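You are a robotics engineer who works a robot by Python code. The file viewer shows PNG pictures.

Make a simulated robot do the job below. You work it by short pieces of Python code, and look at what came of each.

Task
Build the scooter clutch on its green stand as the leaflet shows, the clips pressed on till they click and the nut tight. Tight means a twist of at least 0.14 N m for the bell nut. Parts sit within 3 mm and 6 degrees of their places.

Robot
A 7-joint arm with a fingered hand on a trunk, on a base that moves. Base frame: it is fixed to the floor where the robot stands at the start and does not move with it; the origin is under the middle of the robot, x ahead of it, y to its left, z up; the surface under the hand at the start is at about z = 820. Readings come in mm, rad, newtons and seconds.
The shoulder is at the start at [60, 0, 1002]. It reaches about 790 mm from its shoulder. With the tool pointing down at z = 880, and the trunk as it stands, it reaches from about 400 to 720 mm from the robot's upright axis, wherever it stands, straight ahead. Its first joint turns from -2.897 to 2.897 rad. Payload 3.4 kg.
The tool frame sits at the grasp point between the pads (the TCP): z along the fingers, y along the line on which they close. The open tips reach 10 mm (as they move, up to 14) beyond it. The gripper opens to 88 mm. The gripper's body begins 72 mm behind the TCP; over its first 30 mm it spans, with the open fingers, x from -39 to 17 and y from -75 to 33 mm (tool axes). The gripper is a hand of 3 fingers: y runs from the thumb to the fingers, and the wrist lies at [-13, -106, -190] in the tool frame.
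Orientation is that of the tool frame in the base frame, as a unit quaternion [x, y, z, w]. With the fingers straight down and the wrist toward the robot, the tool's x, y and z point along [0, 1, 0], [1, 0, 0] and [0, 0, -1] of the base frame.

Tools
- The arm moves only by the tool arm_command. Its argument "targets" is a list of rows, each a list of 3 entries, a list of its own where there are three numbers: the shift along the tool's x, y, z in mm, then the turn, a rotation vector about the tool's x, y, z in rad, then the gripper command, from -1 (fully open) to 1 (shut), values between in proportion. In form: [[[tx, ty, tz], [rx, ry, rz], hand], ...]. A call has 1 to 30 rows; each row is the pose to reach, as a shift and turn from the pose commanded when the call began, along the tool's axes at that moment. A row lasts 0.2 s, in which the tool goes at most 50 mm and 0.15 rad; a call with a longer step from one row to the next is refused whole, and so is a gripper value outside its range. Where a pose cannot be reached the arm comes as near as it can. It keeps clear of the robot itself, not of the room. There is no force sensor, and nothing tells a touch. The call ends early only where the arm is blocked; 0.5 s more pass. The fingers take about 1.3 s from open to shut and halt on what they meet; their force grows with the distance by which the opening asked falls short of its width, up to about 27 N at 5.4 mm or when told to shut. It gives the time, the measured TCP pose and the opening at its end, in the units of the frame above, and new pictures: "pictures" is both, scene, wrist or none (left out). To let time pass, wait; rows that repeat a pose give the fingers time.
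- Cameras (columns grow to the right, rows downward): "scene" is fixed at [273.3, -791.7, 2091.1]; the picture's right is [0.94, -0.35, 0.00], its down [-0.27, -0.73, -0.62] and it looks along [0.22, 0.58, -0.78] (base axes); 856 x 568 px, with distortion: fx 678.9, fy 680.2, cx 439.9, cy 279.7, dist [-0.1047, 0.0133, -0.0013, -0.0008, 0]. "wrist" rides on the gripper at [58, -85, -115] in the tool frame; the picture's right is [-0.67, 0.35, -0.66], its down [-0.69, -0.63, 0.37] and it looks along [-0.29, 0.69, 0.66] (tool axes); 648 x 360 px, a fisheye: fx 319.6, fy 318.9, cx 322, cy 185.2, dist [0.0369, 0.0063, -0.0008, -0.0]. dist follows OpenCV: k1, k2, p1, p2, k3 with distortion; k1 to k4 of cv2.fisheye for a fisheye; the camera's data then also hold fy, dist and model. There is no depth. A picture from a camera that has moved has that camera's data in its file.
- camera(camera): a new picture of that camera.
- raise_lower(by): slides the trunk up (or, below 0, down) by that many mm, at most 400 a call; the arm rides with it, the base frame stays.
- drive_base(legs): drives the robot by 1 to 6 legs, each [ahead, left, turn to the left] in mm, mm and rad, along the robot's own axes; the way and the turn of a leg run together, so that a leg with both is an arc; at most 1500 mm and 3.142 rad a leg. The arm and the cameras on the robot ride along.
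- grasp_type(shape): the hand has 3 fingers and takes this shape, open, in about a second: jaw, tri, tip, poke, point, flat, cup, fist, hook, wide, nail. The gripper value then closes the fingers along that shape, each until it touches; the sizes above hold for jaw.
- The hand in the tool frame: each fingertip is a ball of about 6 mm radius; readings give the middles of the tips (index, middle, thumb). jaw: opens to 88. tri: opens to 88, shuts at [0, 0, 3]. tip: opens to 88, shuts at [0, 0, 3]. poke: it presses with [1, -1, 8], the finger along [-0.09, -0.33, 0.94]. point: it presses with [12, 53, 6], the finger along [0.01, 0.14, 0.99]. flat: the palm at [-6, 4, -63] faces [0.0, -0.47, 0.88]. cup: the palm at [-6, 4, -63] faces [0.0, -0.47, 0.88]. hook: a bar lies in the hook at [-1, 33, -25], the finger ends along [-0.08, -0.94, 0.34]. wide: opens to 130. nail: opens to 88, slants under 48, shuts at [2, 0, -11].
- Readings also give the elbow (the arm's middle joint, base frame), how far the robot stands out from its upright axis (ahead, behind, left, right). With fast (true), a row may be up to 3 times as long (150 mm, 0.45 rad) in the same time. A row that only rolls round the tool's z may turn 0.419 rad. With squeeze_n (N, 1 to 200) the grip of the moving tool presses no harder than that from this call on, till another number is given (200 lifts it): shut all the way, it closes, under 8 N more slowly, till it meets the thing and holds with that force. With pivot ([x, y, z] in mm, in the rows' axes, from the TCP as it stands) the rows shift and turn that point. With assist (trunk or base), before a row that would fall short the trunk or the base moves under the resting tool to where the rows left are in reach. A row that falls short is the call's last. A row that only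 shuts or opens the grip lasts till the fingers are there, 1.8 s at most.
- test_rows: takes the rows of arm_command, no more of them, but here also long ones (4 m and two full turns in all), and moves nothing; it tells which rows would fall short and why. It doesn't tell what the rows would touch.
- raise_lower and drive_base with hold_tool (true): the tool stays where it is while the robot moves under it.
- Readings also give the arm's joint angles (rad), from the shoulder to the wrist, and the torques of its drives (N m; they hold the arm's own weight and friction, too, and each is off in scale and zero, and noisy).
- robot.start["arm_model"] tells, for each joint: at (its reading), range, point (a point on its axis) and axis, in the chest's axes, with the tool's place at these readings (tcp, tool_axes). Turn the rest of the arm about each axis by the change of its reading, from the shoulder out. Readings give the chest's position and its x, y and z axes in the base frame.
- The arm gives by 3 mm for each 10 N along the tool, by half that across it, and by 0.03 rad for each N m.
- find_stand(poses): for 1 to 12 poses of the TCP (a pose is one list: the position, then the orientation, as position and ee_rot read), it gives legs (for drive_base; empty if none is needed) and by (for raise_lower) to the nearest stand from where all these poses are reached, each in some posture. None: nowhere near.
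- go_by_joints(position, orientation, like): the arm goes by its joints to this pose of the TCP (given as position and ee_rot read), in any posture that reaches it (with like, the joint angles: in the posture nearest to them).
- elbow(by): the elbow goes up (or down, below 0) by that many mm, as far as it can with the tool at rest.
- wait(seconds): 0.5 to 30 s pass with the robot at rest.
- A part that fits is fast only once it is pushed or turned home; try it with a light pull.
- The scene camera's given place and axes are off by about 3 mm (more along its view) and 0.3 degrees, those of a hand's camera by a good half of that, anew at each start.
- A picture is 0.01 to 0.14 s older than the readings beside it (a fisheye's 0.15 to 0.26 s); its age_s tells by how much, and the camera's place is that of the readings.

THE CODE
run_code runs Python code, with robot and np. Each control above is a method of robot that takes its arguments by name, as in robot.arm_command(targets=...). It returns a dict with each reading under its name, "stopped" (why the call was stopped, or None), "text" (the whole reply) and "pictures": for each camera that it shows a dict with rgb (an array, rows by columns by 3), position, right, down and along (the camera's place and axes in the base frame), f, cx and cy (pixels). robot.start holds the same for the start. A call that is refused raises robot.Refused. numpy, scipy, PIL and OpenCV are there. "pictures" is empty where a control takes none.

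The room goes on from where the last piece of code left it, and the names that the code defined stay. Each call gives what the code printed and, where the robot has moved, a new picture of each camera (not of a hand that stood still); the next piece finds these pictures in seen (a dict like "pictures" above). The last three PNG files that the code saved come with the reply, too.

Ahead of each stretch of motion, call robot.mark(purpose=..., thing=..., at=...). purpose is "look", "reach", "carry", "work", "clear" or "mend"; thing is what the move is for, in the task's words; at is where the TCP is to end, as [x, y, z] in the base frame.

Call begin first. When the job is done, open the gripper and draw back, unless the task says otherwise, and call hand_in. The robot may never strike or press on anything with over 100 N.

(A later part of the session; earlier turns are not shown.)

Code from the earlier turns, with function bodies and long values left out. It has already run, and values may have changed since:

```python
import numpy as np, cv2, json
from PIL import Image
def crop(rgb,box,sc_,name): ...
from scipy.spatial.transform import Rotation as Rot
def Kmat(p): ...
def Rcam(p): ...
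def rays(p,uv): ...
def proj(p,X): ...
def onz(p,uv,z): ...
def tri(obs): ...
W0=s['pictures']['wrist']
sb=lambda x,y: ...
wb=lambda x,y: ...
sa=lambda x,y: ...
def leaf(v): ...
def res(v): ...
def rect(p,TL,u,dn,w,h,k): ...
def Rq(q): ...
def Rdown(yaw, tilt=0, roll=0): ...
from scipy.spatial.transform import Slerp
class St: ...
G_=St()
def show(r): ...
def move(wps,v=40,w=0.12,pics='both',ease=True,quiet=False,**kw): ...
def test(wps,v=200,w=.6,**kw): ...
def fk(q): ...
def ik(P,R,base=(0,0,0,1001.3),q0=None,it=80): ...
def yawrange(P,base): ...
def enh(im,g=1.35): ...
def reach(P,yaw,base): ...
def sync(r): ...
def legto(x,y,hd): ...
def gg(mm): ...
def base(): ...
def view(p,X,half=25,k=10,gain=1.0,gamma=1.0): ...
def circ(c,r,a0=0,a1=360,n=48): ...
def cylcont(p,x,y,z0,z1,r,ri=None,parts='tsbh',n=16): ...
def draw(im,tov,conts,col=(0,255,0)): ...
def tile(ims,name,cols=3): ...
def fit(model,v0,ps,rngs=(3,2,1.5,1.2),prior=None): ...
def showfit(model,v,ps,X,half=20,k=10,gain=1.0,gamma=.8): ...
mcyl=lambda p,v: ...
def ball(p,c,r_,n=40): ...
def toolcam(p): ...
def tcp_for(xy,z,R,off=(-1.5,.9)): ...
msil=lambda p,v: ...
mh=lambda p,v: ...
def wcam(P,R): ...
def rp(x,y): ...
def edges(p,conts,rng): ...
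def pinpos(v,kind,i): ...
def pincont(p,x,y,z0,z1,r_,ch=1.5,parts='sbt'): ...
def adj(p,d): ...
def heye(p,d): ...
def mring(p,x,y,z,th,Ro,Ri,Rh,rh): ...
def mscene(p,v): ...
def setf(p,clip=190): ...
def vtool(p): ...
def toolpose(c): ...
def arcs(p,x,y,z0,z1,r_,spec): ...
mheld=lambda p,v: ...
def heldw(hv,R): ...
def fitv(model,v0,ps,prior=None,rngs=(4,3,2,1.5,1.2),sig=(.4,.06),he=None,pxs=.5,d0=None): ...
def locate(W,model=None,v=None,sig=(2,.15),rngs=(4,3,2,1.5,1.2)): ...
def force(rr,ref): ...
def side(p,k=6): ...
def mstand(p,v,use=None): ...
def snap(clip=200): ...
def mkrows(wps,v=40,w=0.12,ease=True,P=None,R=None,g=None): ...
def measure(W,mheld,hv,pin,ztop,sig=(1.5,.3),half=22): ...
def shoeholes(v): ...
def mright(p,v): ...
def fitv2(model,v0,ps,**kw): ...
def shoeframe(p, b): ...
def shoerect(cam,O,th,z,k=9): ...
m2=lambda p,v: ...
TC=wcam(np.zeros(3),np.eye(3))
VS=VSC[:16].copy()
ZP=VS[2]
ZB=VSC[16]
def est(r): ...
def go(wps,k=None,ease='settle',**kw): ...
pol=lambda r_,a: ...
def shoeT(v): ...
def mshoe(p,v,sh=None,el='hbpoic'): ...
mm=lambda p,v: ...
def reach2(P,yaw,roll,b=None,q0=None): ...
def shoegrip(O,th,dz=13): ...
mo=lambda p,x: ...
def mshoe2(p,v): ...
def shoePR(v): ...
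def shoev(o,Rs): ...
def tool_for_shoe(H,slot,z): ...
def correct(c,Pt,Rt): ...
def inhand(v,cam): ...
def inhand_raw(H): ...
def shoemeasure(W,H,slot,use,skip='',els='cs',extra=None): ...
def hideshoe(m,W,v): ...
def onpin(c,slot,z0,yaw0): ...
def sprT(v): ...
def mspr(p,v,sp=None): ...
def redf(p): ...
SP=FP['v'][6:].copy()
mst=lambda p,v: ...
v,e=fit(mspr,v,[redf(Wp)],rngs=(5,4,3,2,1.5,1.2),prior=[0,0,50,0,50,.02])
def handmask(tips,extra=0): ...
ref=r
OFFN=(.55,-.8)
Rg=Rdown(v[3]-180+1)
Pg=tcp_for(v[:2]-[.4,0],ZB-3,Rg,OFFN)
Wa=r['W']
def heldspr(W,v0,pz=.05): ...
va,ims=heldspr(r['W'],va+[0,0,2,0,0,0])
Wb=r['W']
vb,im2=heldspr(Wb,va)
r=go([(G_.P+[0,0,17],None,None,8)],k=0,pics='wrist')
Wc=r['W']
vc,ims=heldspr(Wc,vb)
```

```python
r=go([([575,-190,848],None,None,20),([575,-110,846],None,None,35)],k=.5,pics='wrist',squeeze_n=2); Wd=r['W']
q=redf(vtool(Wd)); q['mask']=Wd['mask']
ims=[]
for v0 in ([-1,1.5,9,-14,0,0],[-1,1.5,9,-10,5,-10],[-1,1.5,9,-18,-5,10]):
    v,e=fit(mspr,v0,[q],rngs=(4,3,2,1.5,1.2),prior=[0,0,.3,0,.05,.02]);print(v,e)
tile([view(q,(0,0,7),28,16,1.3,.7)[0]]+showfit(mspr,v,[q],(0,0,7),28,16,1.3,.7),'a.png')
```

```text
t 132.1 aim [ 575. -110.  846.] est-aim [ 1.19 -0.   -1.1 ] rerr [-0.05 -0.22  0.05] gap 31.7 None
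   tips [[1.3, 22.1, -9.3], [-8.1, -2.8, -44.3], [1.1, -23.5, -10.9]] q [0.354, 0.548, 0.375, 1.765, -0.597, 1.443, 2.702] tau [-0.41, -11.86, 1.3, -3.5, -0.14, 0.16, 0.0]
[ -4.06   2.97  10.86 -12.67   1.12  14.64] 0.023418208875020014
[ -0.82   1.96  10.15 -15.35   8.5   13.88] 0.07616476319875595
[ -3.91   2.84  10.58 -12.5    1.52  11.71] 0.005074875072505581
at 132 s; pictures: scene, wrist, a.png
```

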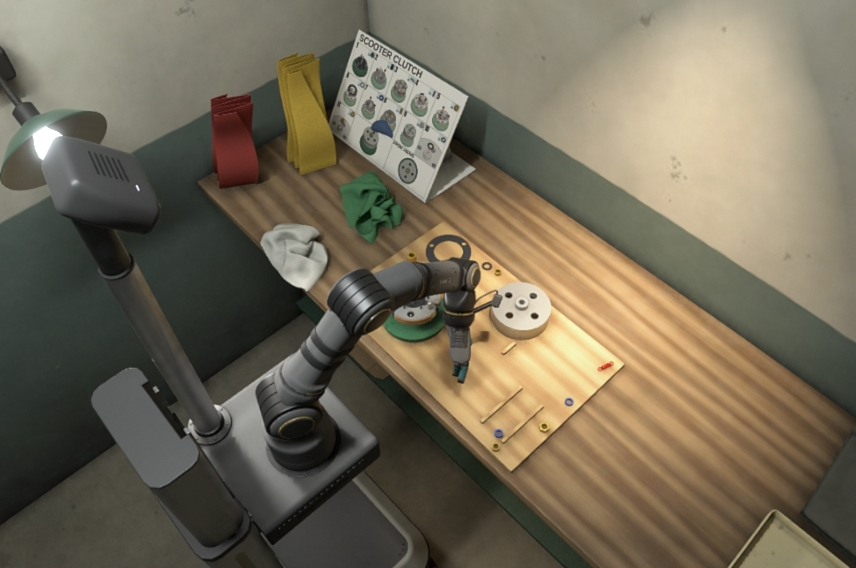

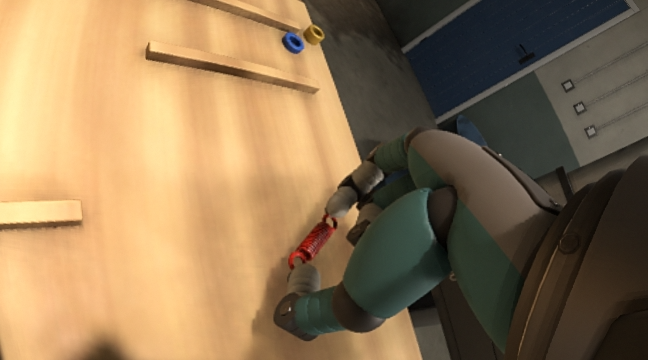

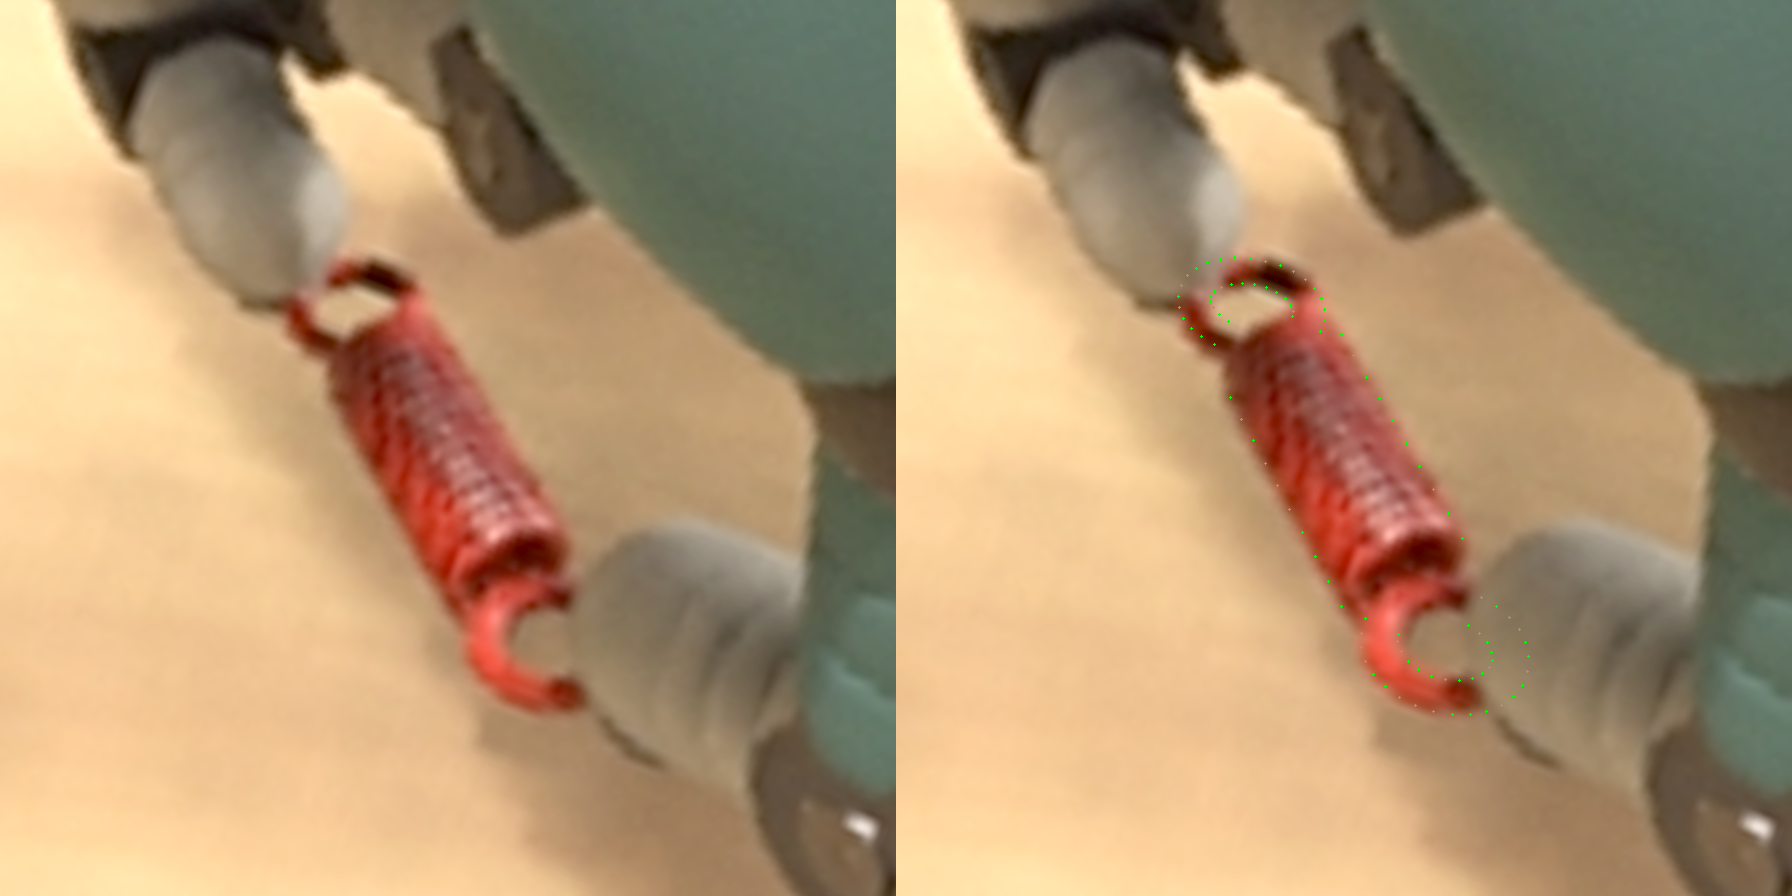

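```python
import inspect
rc=robot.camera(camera='wrist'); rs=robot.camera(camera='scene')
print(rc.keys()); print(rc['text'][:1500])
Image.fromarray(cv2.resize(rc['pictures']['wrist']['rgb'],None,fx=2,fy=2,interpolation=cv2.INTER_CUBIC)).save('w.png')
Image.fromarray(cv2.resize(rs['pictures']['scene']['rgb'],None,fx=2,fy=2,interpolation=cv2.INTER_CUBIC)).save('s.png')
```

```text
dict_keys(['stopped', 'text', 'taken', 'pictures'])
taken
at 132 s; pictures: w.png, s.png
```

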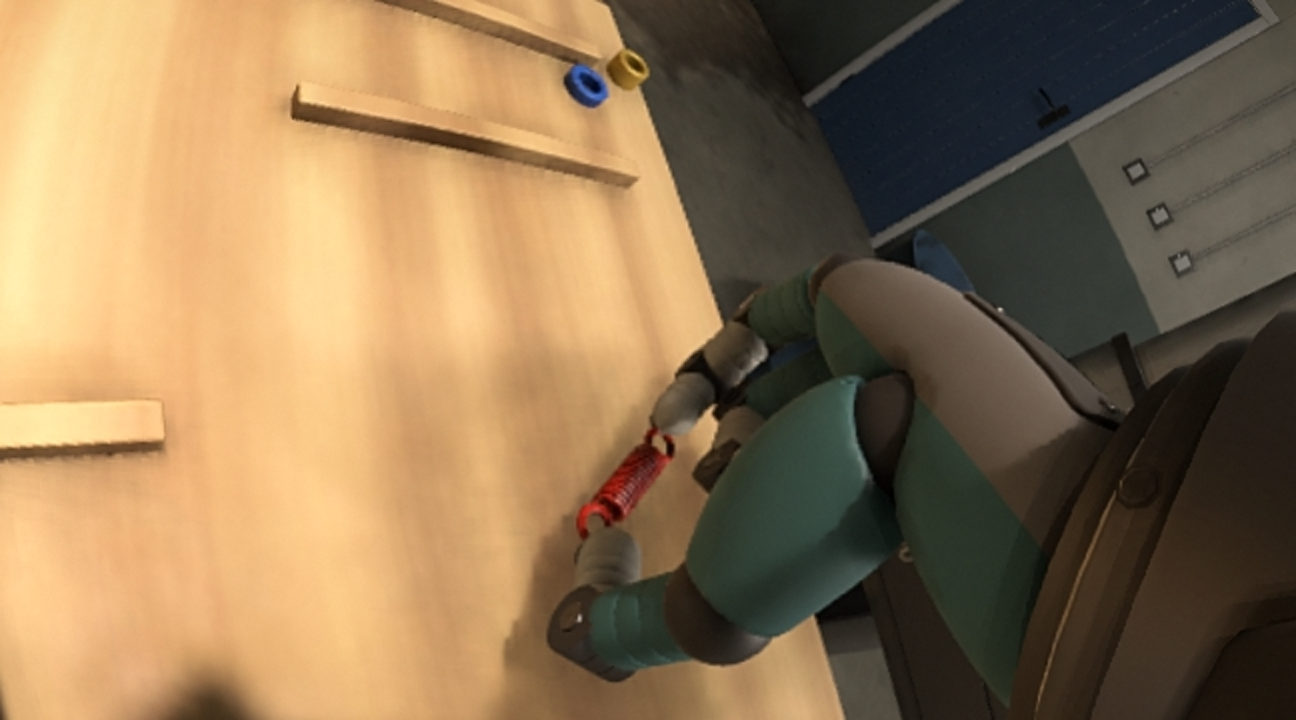

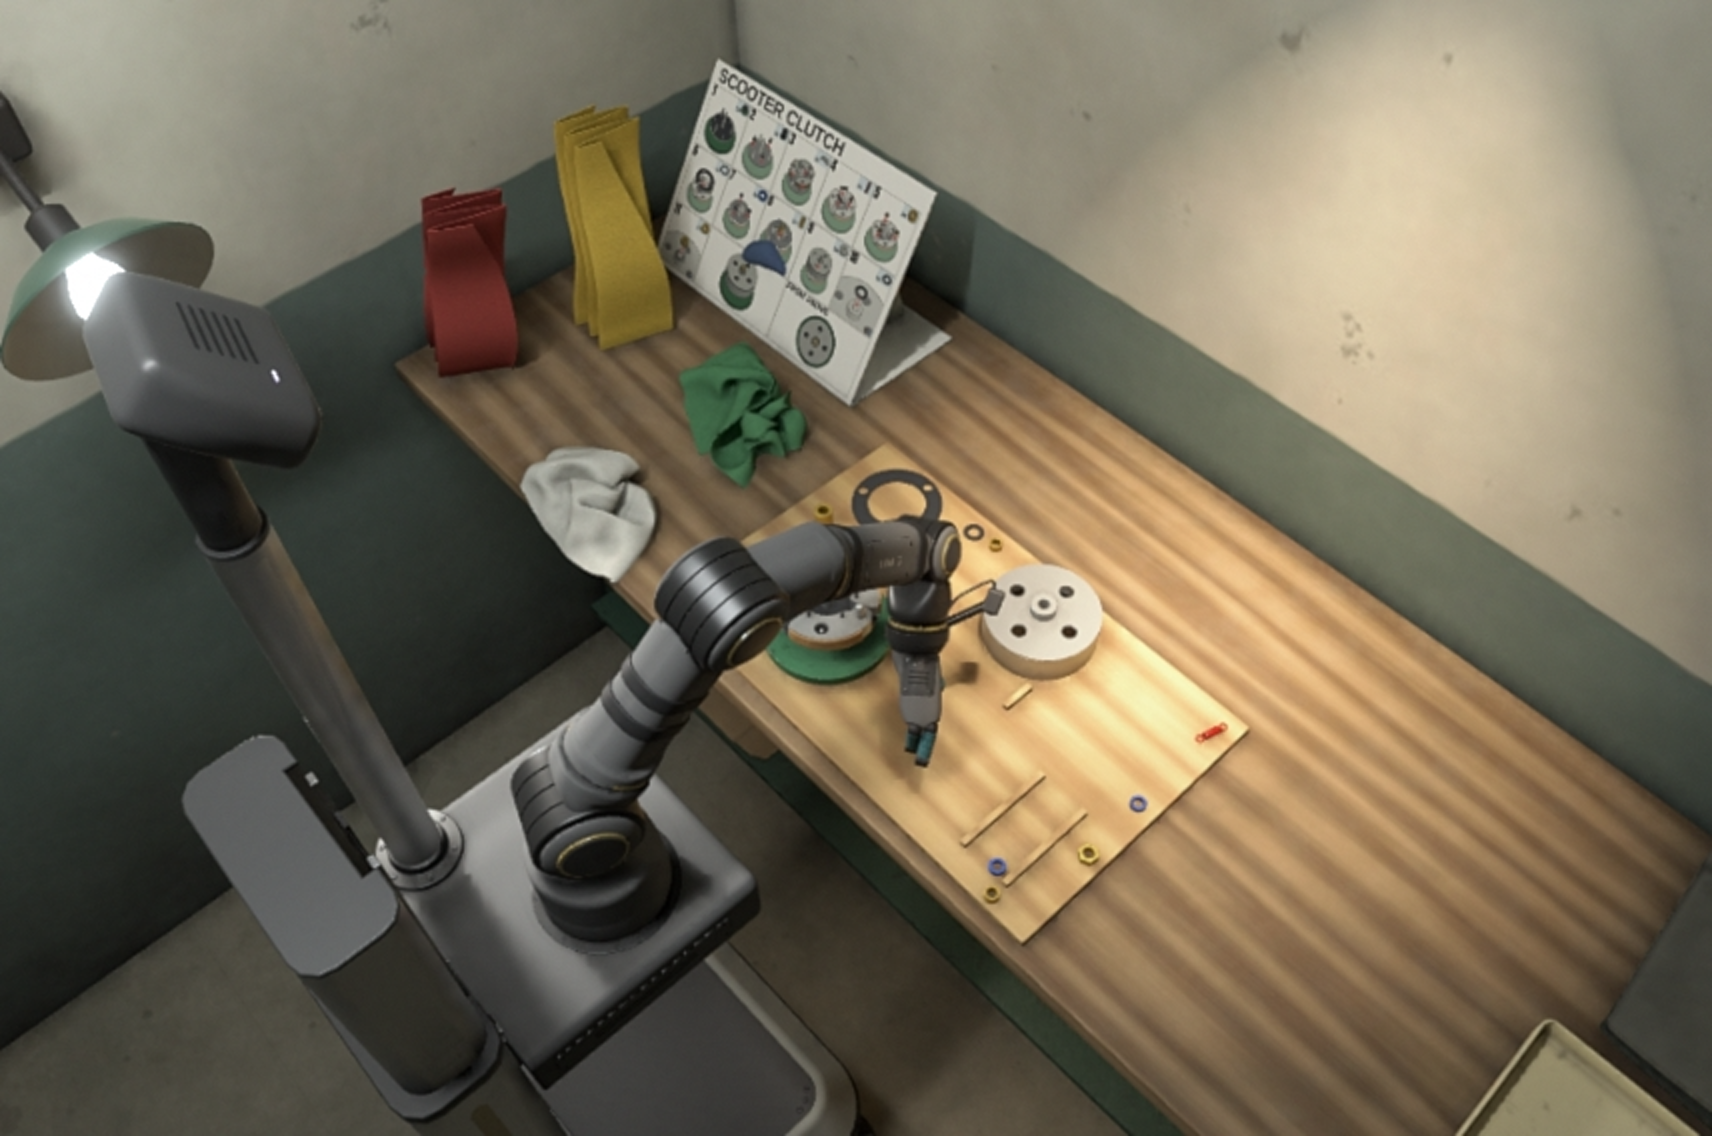

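```python
r=G_.last
W=dict(W0); W=wcam(G_.P,G_.R); W['rgb']=rc['pictures']['wrist']['rgb']; setf(W,200); W['mask']=handmask(r['fingertips'],2)
q=vtool(W)
im,tov,_=view(q,(0,1,10),32,22,1.3,.7)
Image.fromarray(im).save('a.png')
v,ims=heldspr(W,[-2,2.5,10,-13,3,0]); tile(ims,'b.png')
print(r['fingertips'])
```

```text
held [ -4.97   3.56  12.01 -12.63   1.91  13.16] 0.012283290660382296
[[1.3, 22.1, -9.3], [-8.1, -2.8, -44.3], [1.1, -23.5, -10.9]]
at 132 s; pictures: a.png, b.png
```

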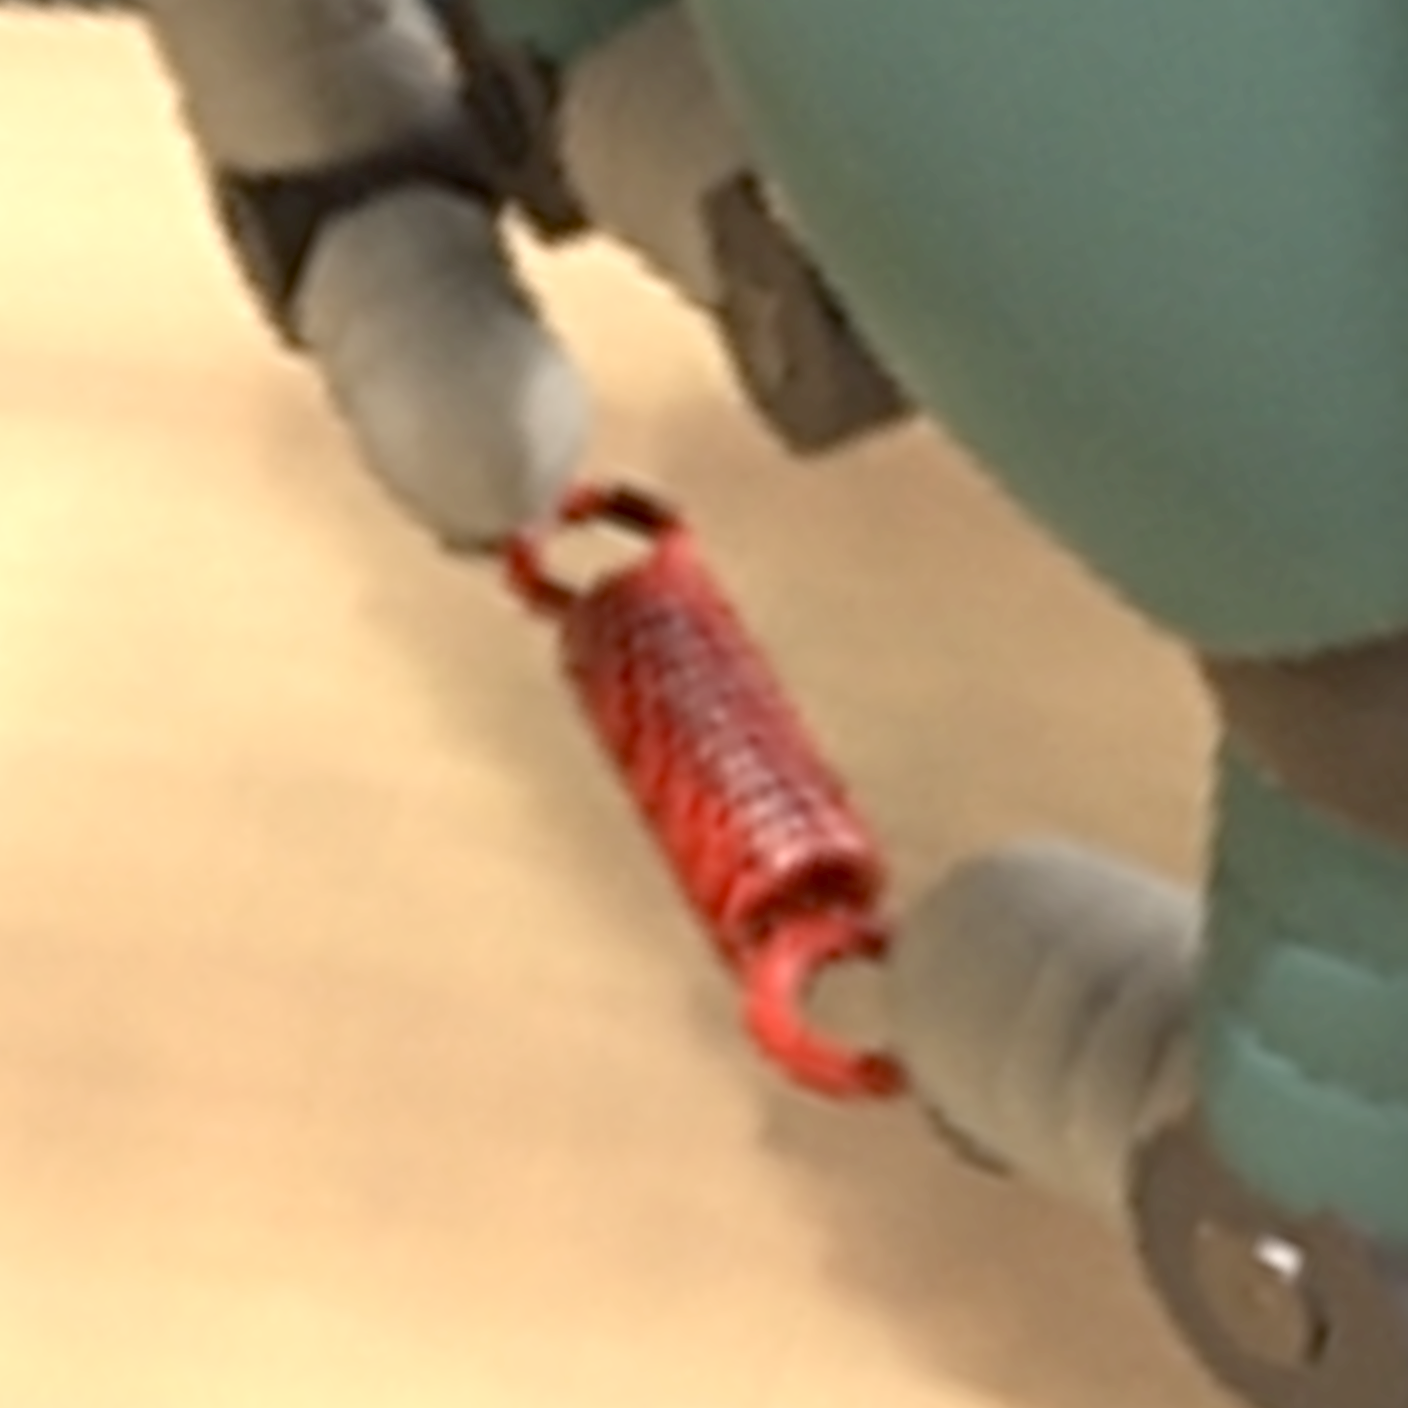

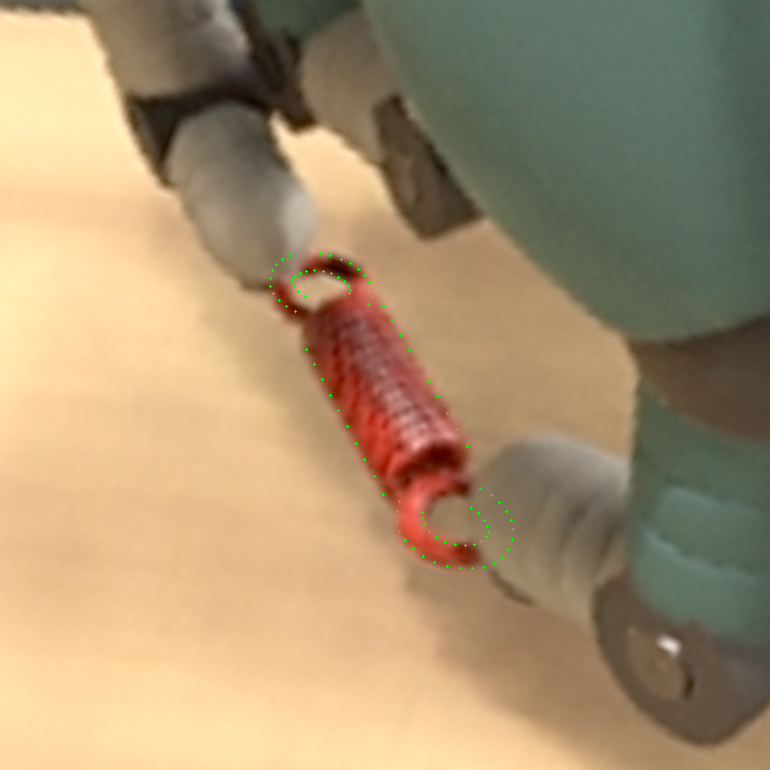

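```python
ZS=ZP+17.6
def posts(k):
    # gap next to pivot k: post A on shoe k, post B on shoe k+1
    th=VS[3]+120*k
    return np.array([VS[:2]+pol(33.92,th-24.19),VS[:2]+pol(34.18,th+120-89.52)])
def sprpose(hv,C,yaw,roll=0,pitch=0):
    _,Rs=sprT(hv); Rw=Rot.from_euler('ZYX',[yaw,pitch,roll],degrees=True).as_matrix(); M=Rw@Rs.T
    return np.array(C)-M@np.array(hv[:3]), M@Rdown(0)
pp=posts(1); C=pp.mean(0); d=pp[1]-pp[0]; yw=np.degrees(np.arctan2(d[1],d[0])); print(pp,C,yw,np.linalg.norm(d))
hv=np.array([-2.7,2.0,9.3,-12.6,1.9,13.])
Pt,Rt=sprpose(hv,[*C,ZS+8+9],yw,5); print(Pt,Rt)
Rm=Slerp([0,1],Rot.from_matrix([G_.R,Rt]))
wps=[([560,-85,905],Rm(.25).as_matrix(),1),([520,-5,945],Rm(.75).as_matrix(),1),([Pt[0],Pt[1]-6,945],Rt,1),(Pt+[0,0,15],Rt,1,18),(Pt,Rt,1,12)]
print(test(wps))
robot.mark(purpose='carry',thing='spring',at=Pt.tolist())
r=go(wps,v=32,pics='both')
W=r['W']; v,ims=heldspr(W,hv)
im,tov,_=view(W,(*C,ZS+8),60,12,1.2,.7); tile([im],'a.png'); tile(ims,'b.png')
```

```text
[[498.48  80.25]
 [502.36  49.22]] [500.42  64.73] -82.86059588584097 31.27184819046693
[498.23  61.06 908.38] [[ 0.93  0.34 -0.13]
 [ 0.34 -0.94 -0.05]
 [-0.14  0.   -0.99]]
every row is in reach
fingertips at the last pose, as now bent (base frame): [[507.0, 42.0, 919.0], [496.0, 64.0, 953.0], [492.0, 84.0, 920.0]]
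t 134.8 aim [498.23  61.06 908.38] est-aim [-1.5   1.9  -1.17] rerr [-0.03 -0.29  0.23] gap 31.6 None
   tips [[1.3, 22.1, -9.3], [-6.8, -3.3, -42.4], [1.1, -23.5, -10.9]] q [0.047, 0.452, 0.663, 1.754, -0.675, 1.611, 2.393] tau [-0.4, -10.43, 2.04, -3.76, -0.15, 0.14, 0.06]
held [ -1.8    1.42   7.62 -14.02   0.7   18.84] 0.07008567198045332
at 135 s; pictures: scene, wrist, a.png, b.png
```

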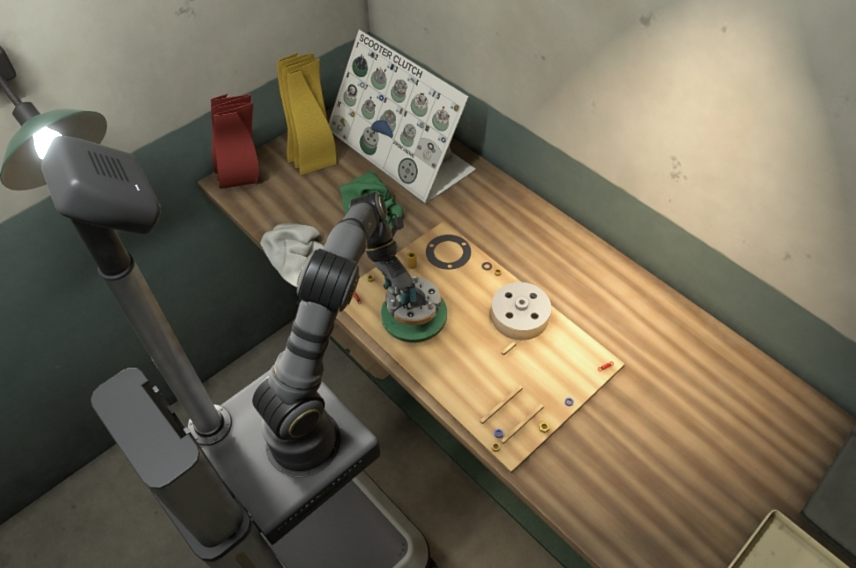

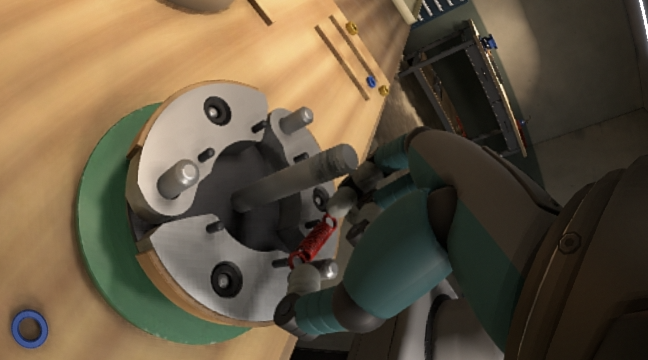

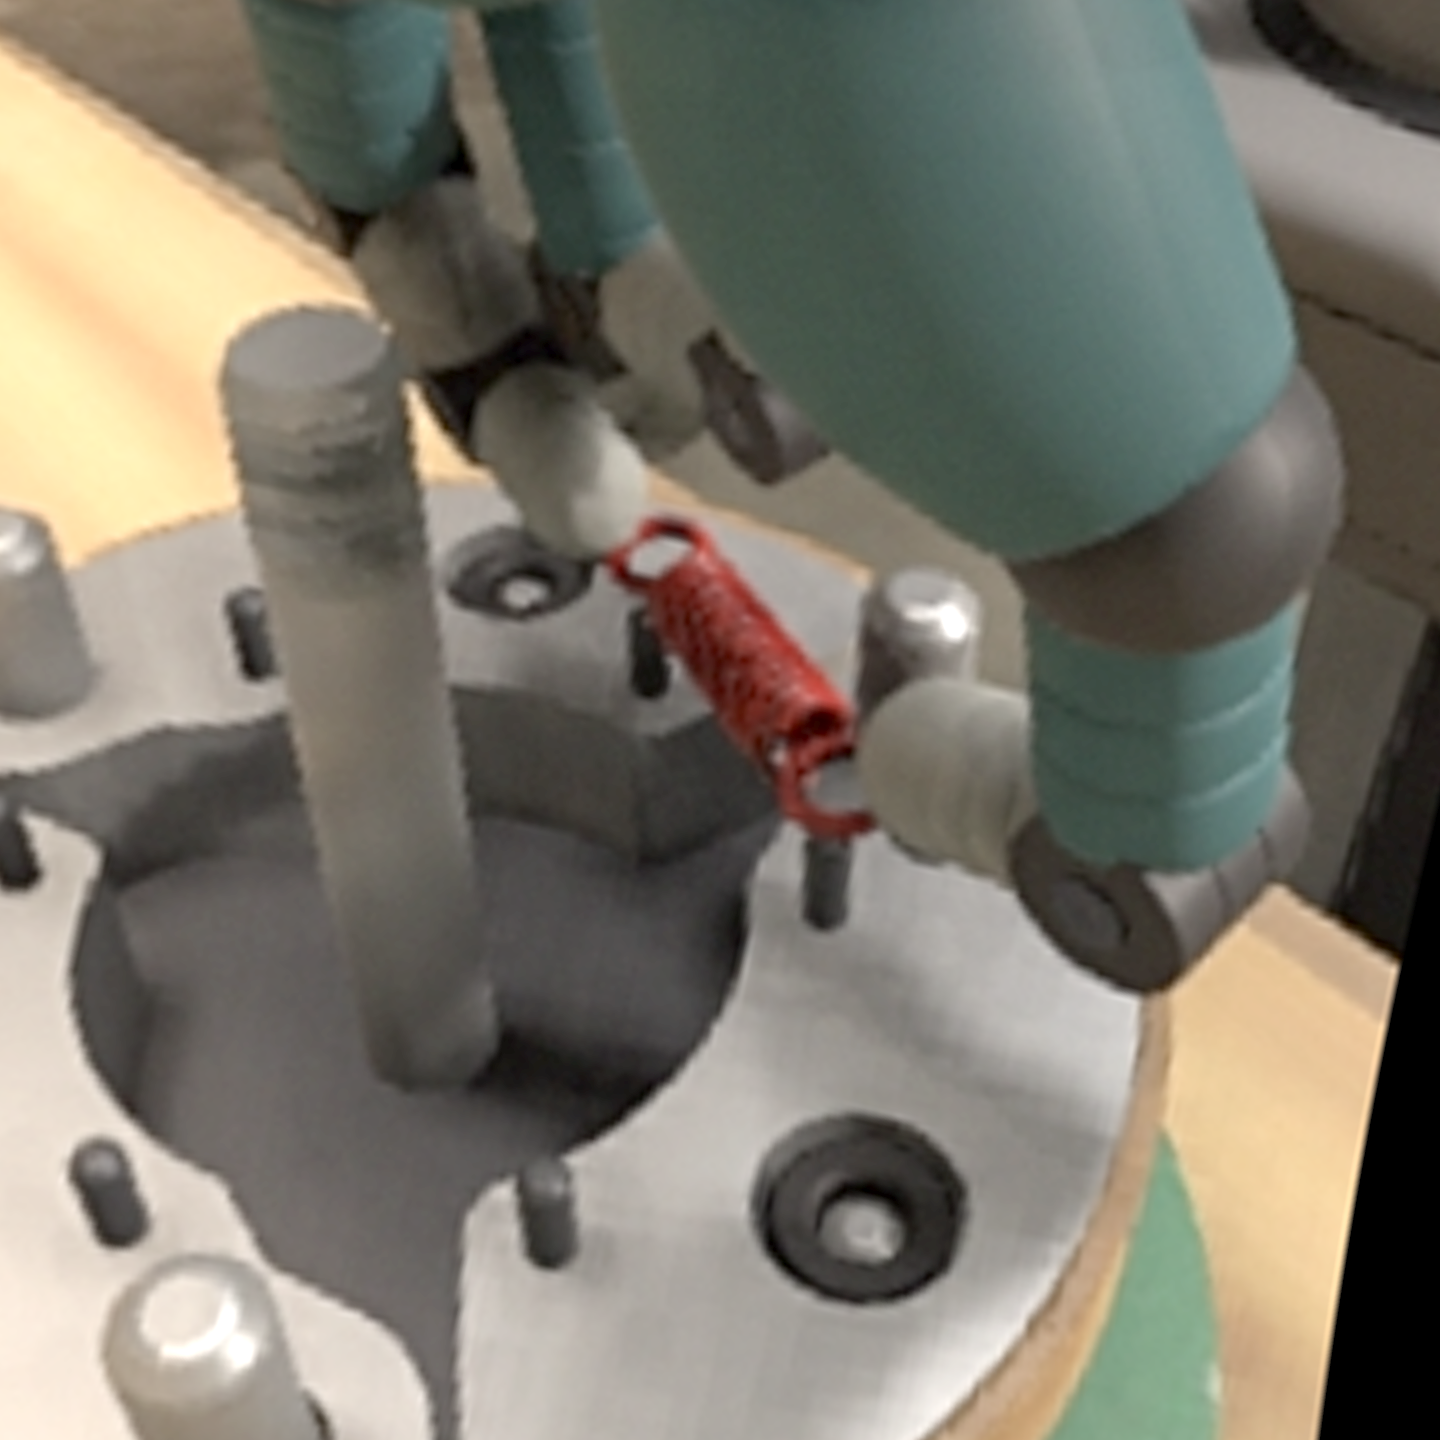

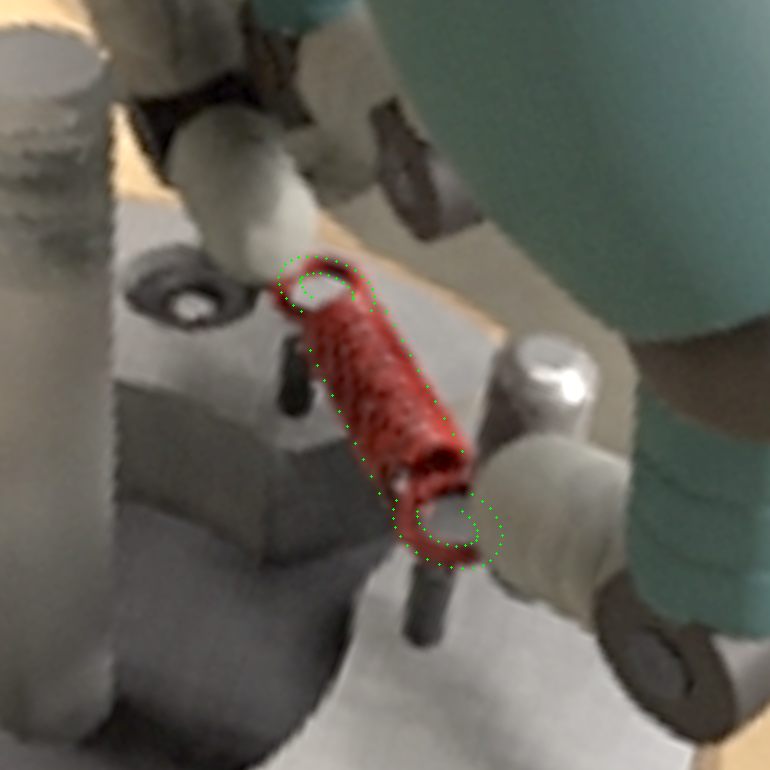

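```python
def shpt(k,dy,xy):
    th=VS[3]+120*k; pv=pinpos(VS,'p',k); X=VS[:2]+Rot.from_euler('z',th,degrees=True).as_matrix()[:2,:2]@np.array(xy)
    return pv+Rot.from_euler('z',dy,degrees=True).as_matrix()[:2,:2]@(X-pv)
def allposts(v):
    return [[shpt(k,v[1+k],pol(v[6],v[7]))+v[10+2*k:12+2*k],shpt(k,v[1+k],pol(v[8],v[9]))+v[10+2*k:12+2*k]] for k in range(3)]
def masm(p,v):
    zs=v[0]; c=[]; sk=p.get('skip',''); PO=allposts(v)
    for k in range(3):
        if 'p%d'%k not in sk: c+=pincont(p,*pinpos(VS,'p',k),zs,ZP+VS[6],VS[5])[:]
        for j in range(2):
            if 'ab'[j]+str(k) not in sk: c+=cylcont(p,*PO[k][j],zs,zs+v[4],v[5],parts='sb',n=10)+cylcont(p,*PO[k][j],zs,zs+v[4],v[5]-.3,parts='t',n=8)
        if 'h%d'%k not in sk: c.append(circ((*(shpt(k,v[1+k],pol(45,-61.2))+v[10+2*k:12+2*k]),zs),7.6,0,359,24))
    if 's' not in sk.replace('skip',''): c+=cylcont(p,VS[0],VS[1],ZP+(0 if 'B' not in sk else 25),ZP+VS[12]-18,VS[11],parts='s')+cylcont(p,VS[0],VS[1],ZP,ZP+VS[12],5.9,parts='t')
    az=np.degrees(np.arctan2(p['position'][1]-VS[1],p['position'][0]-VS[0]))
    return c
VA=np.r_[ZS,0,0,0,8.08,1.72,33.92,-24.19,34.18,-89.52,np.zeros(6)]
def redmask(W,dil=3):
    f=W['rgb'].astype(float); red=(f[...,0]+15)/(f[...,1]+f[...,0]+30)>.66
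    return cv2.dilate(red.astype(np.uint8),np.ones((dil,dil),np.uint8))
W['hmask']=handmask(r['fingertips'],2); W['mask']=W['hmask']|redmask(W,5); W['skip']='a2'
f=fitv(masm,VA,[W],prior=[.5,1,1,1,1,3,3,3,3,3]+[5]*6,sig=(2.5,.3),rngs=(5,4,3,2,1.5,1.2)); print(f['v'],f['sd'],f['d'],f['med']); c=f['cams'][0]; print(toolpose(c)[0],G_.P)
tile(showfit(masm,f['v'],[c],(*VS[:2],ZS+10),70,10,1.2,.7),'a.png')
```

```text
[900.03  -0.75  -0.76  -0.5    8.54   1.67  34.   -24.27  33.97 -89.2   -0.36  -0.03  -0.03   0.14   0.46  -0.18] [0.16 0.2  0.2  0.3  0.15 0.03 0.09 0.16 0.1  0.12 0.14 0.13 0.14 0.12 0.11 0.18] [[ 1.83  0.15  0.95 -0.01 -0.15 -0.22]] [0.21]
[498.42  63.25 908.07] [497.18  62.38 907.56]
at 135 s; pictures: a.png
```

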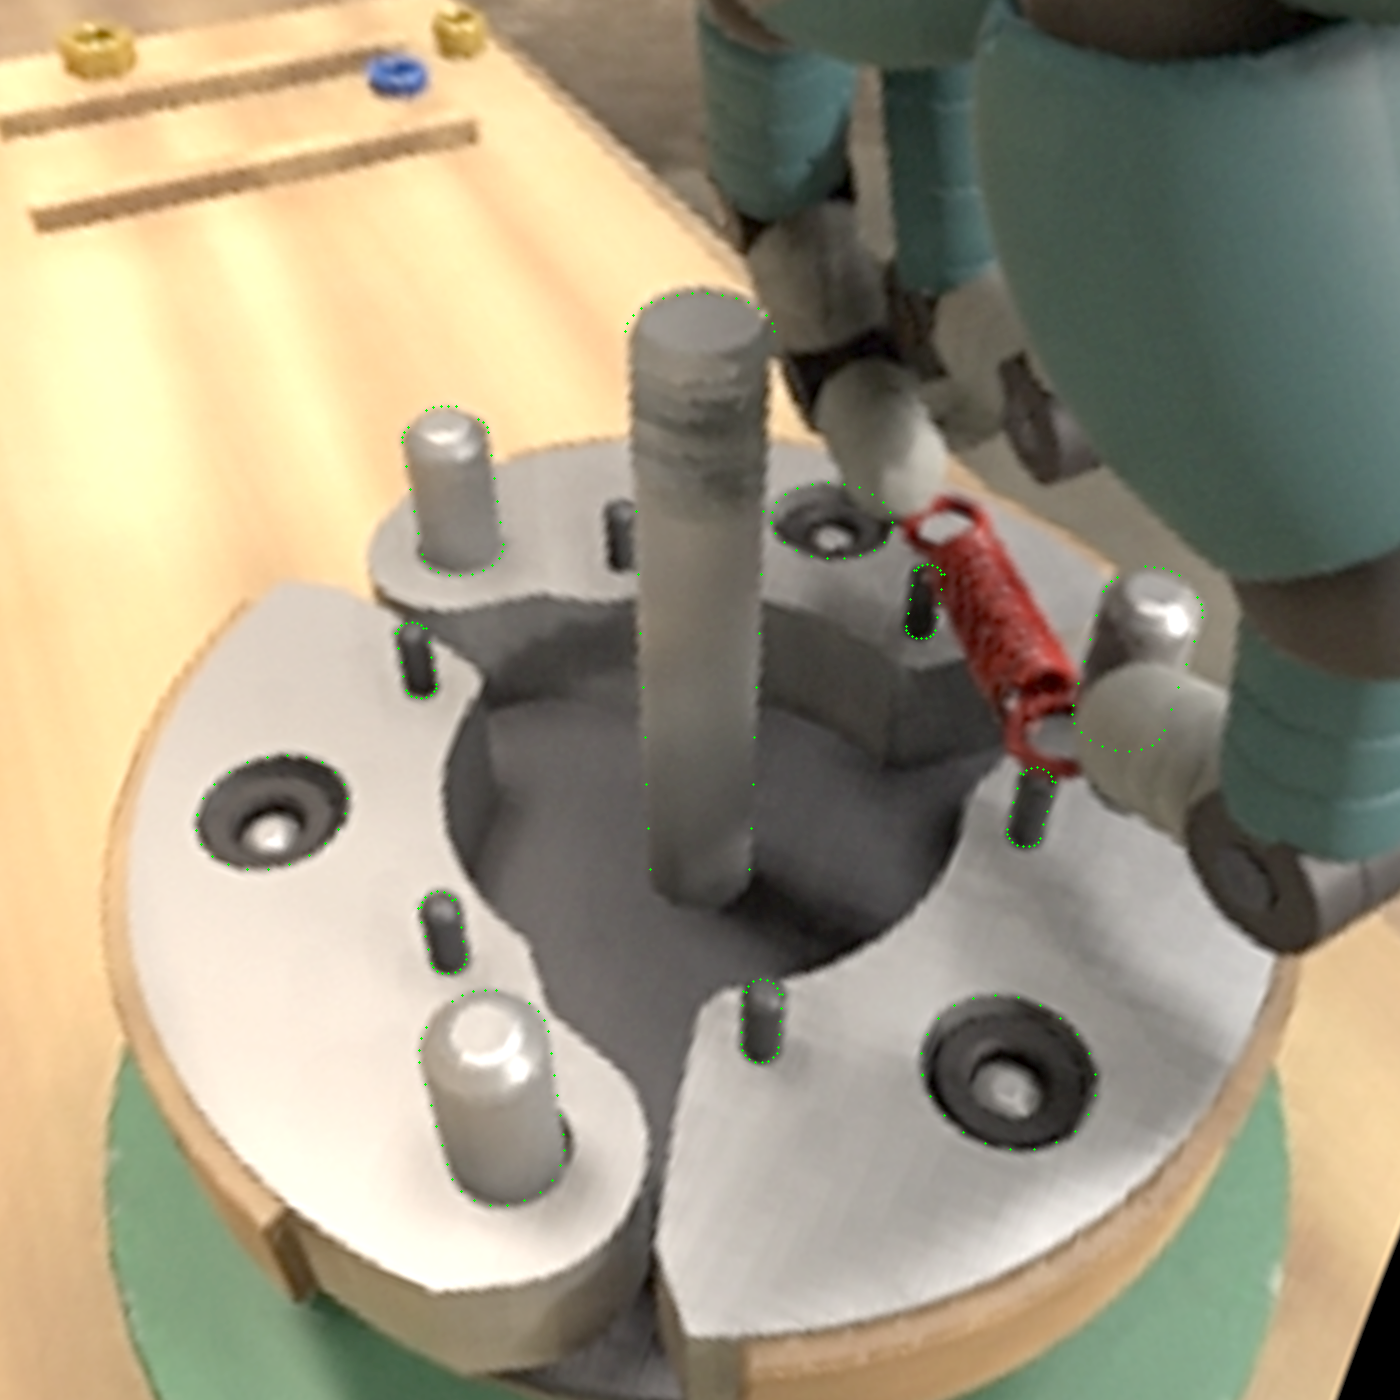

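```python
VA=f['v'].copy(); PO=allposts(VA); print(np.array(PO))
def eyes_w(c,hv):
    Pe,Re=toolpose(c); T,_=sprT(hv); return np.array([Pe+heldw(T([s*SP[0],0,0]),Re) for s in(-1,1)])
def fitheld(W,hv,z,pp=.3,plain=False):
    q=vtool(W); q=q if plain else redf(q); q['mask']=W['hmask']; h=np.array(hv,float); cp=q['position']; h[:3]=cp+(h[:3]-cp)*(z-cp[2])/(h[2]-cp[2])
    v,e=fit(mspr,h,[q],rngs=(2,1.5,1.2,1),prior=[0,0,20,0,pp,.05]); return v,e,q
tg=np.array([PO[1][0],PO[2][1]]); ims=[]
for z in (8,9.5,11):
    v,e,q=fitheld(W,hv,z); E=eyes_w(c,v); print(z,v,e,'\n  post-eye',(tg-E[:,:2]).ravel(),'height over post top',E[:,2]-VA[0]-VA[4])
    ims+=showfit(mspr,v,[q],(-2,2,9.5),20,16,1.3,.7)
tile(ims,'a.png')
```

```text
[[[555.76  90.58]
  [560.14  54.36]]

 [[498.59  80.28]
  [527.77 102.18]]

 [[536.89  35.3 ]
  [503.26  49.47]]]
8 [ -1.9    1.63   8.   -13.4    0.45  16.98] 0.05883336899485268 
  post-eye [ 0.03 -1.18  1.17 -1.06] height over post top [6.74 7.63]
9.5 [ -3.04   2.41   9.5  -13.55   1.1   17.62] 0.05389533557471575 
  post-eye [-0.56 -2.6   0.71 -2.46] height over post top [8.29 8.83]
11 [ -4.2    3.19  11.   -13.72   1.73  18.4 ] 0.08499813614514598 
  post-eye [-1.16 -4.03  0.25 -3.88] height over post top [ 9.82 10.04]
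at 135 s; pictures: a.png
```

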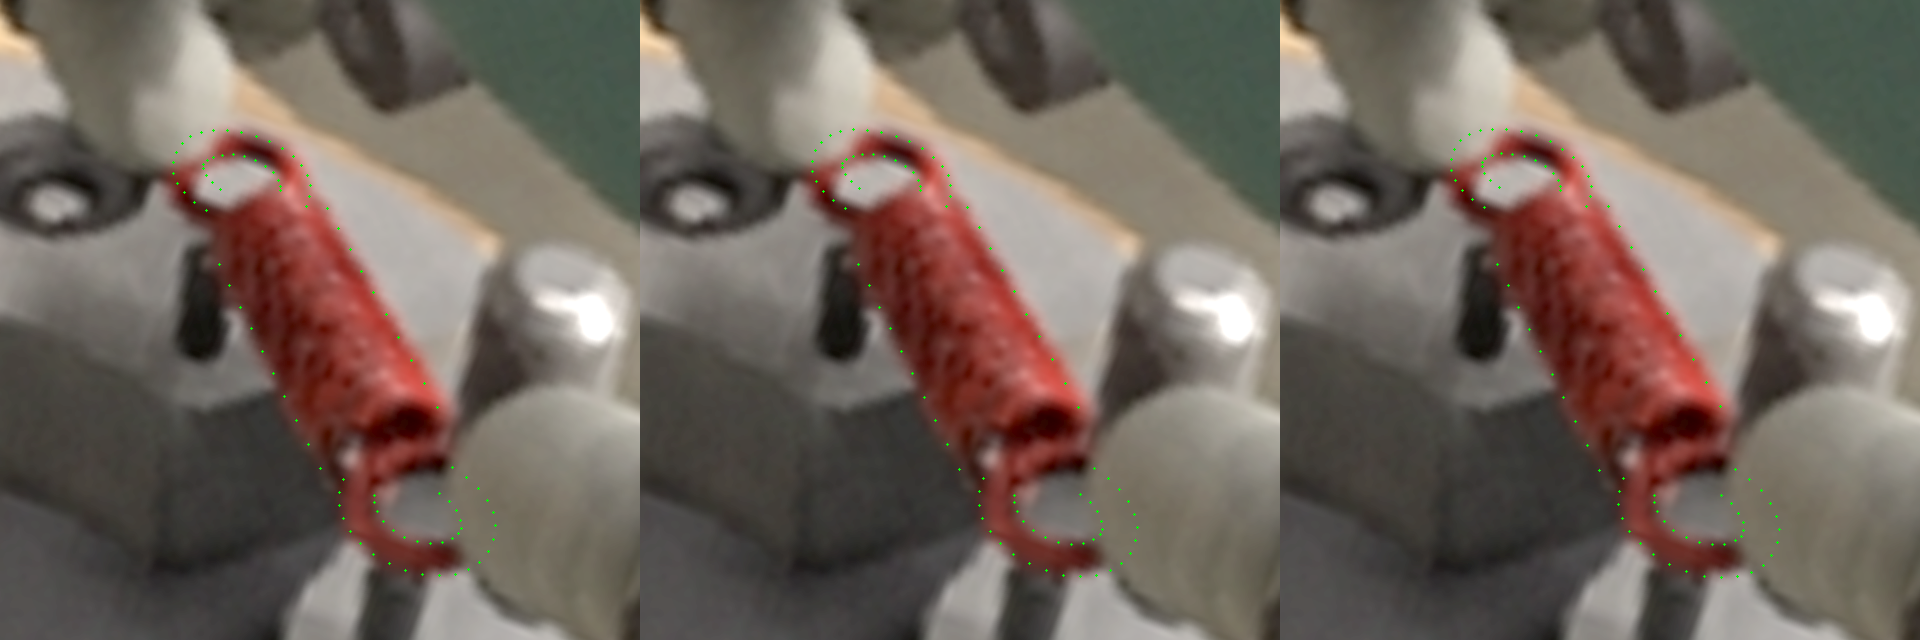

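```python
W1=wcam(G_.P,G_.R); W1['rgb']=rc['pictures']['wrist']['rgb']
def crop(rgb,x0=278,x1=350,y0=200,y1=282,k=14):
    return cv2.resize(np.ascontiguousarray(rgb[y0:y1,x0:x1]),None,fx=k,fy=k,interpolation=cv2.INTER_CUBIC)
a=crop(W1['rgb'],k=12); b=crop(W['rgb'],k=12)
def grid(im,x0=278,y0=200,k=12):
    im=im.copy()
    for x in range((x0+9)//10*10,x0+im.shape[1]//k,10): cv2.line(im,(int((x-x0+.5)*k),0),(int((x-x0+.5)*k),im.shape[0]),(0,120,255),1); cv2.putText(im,str(x),(int((x-x0+.5)*k),15),0,.5,(0,0,255),1)
    for y in range((y0+9)//10*10,y0+im.shape[0]//k,10): cv2.line(im,(0,int((y-y0+.5)*k)),(im.shape[1],int((y-y0+.5)*k)),(0,120,255),1); cv2.putText(im,str(y),(0,int((y-y0+.5)*k)),0,.5,(0,0,255),1)
    return im
tile([grid(a),grid(b)],'a.png')
tile([np.repeat(a[...,1:2],3,2),np.repeat(b[...,1:2],3,2)],'b.png')
```

```text
at 135 s; pictures: a.png, b.png
```

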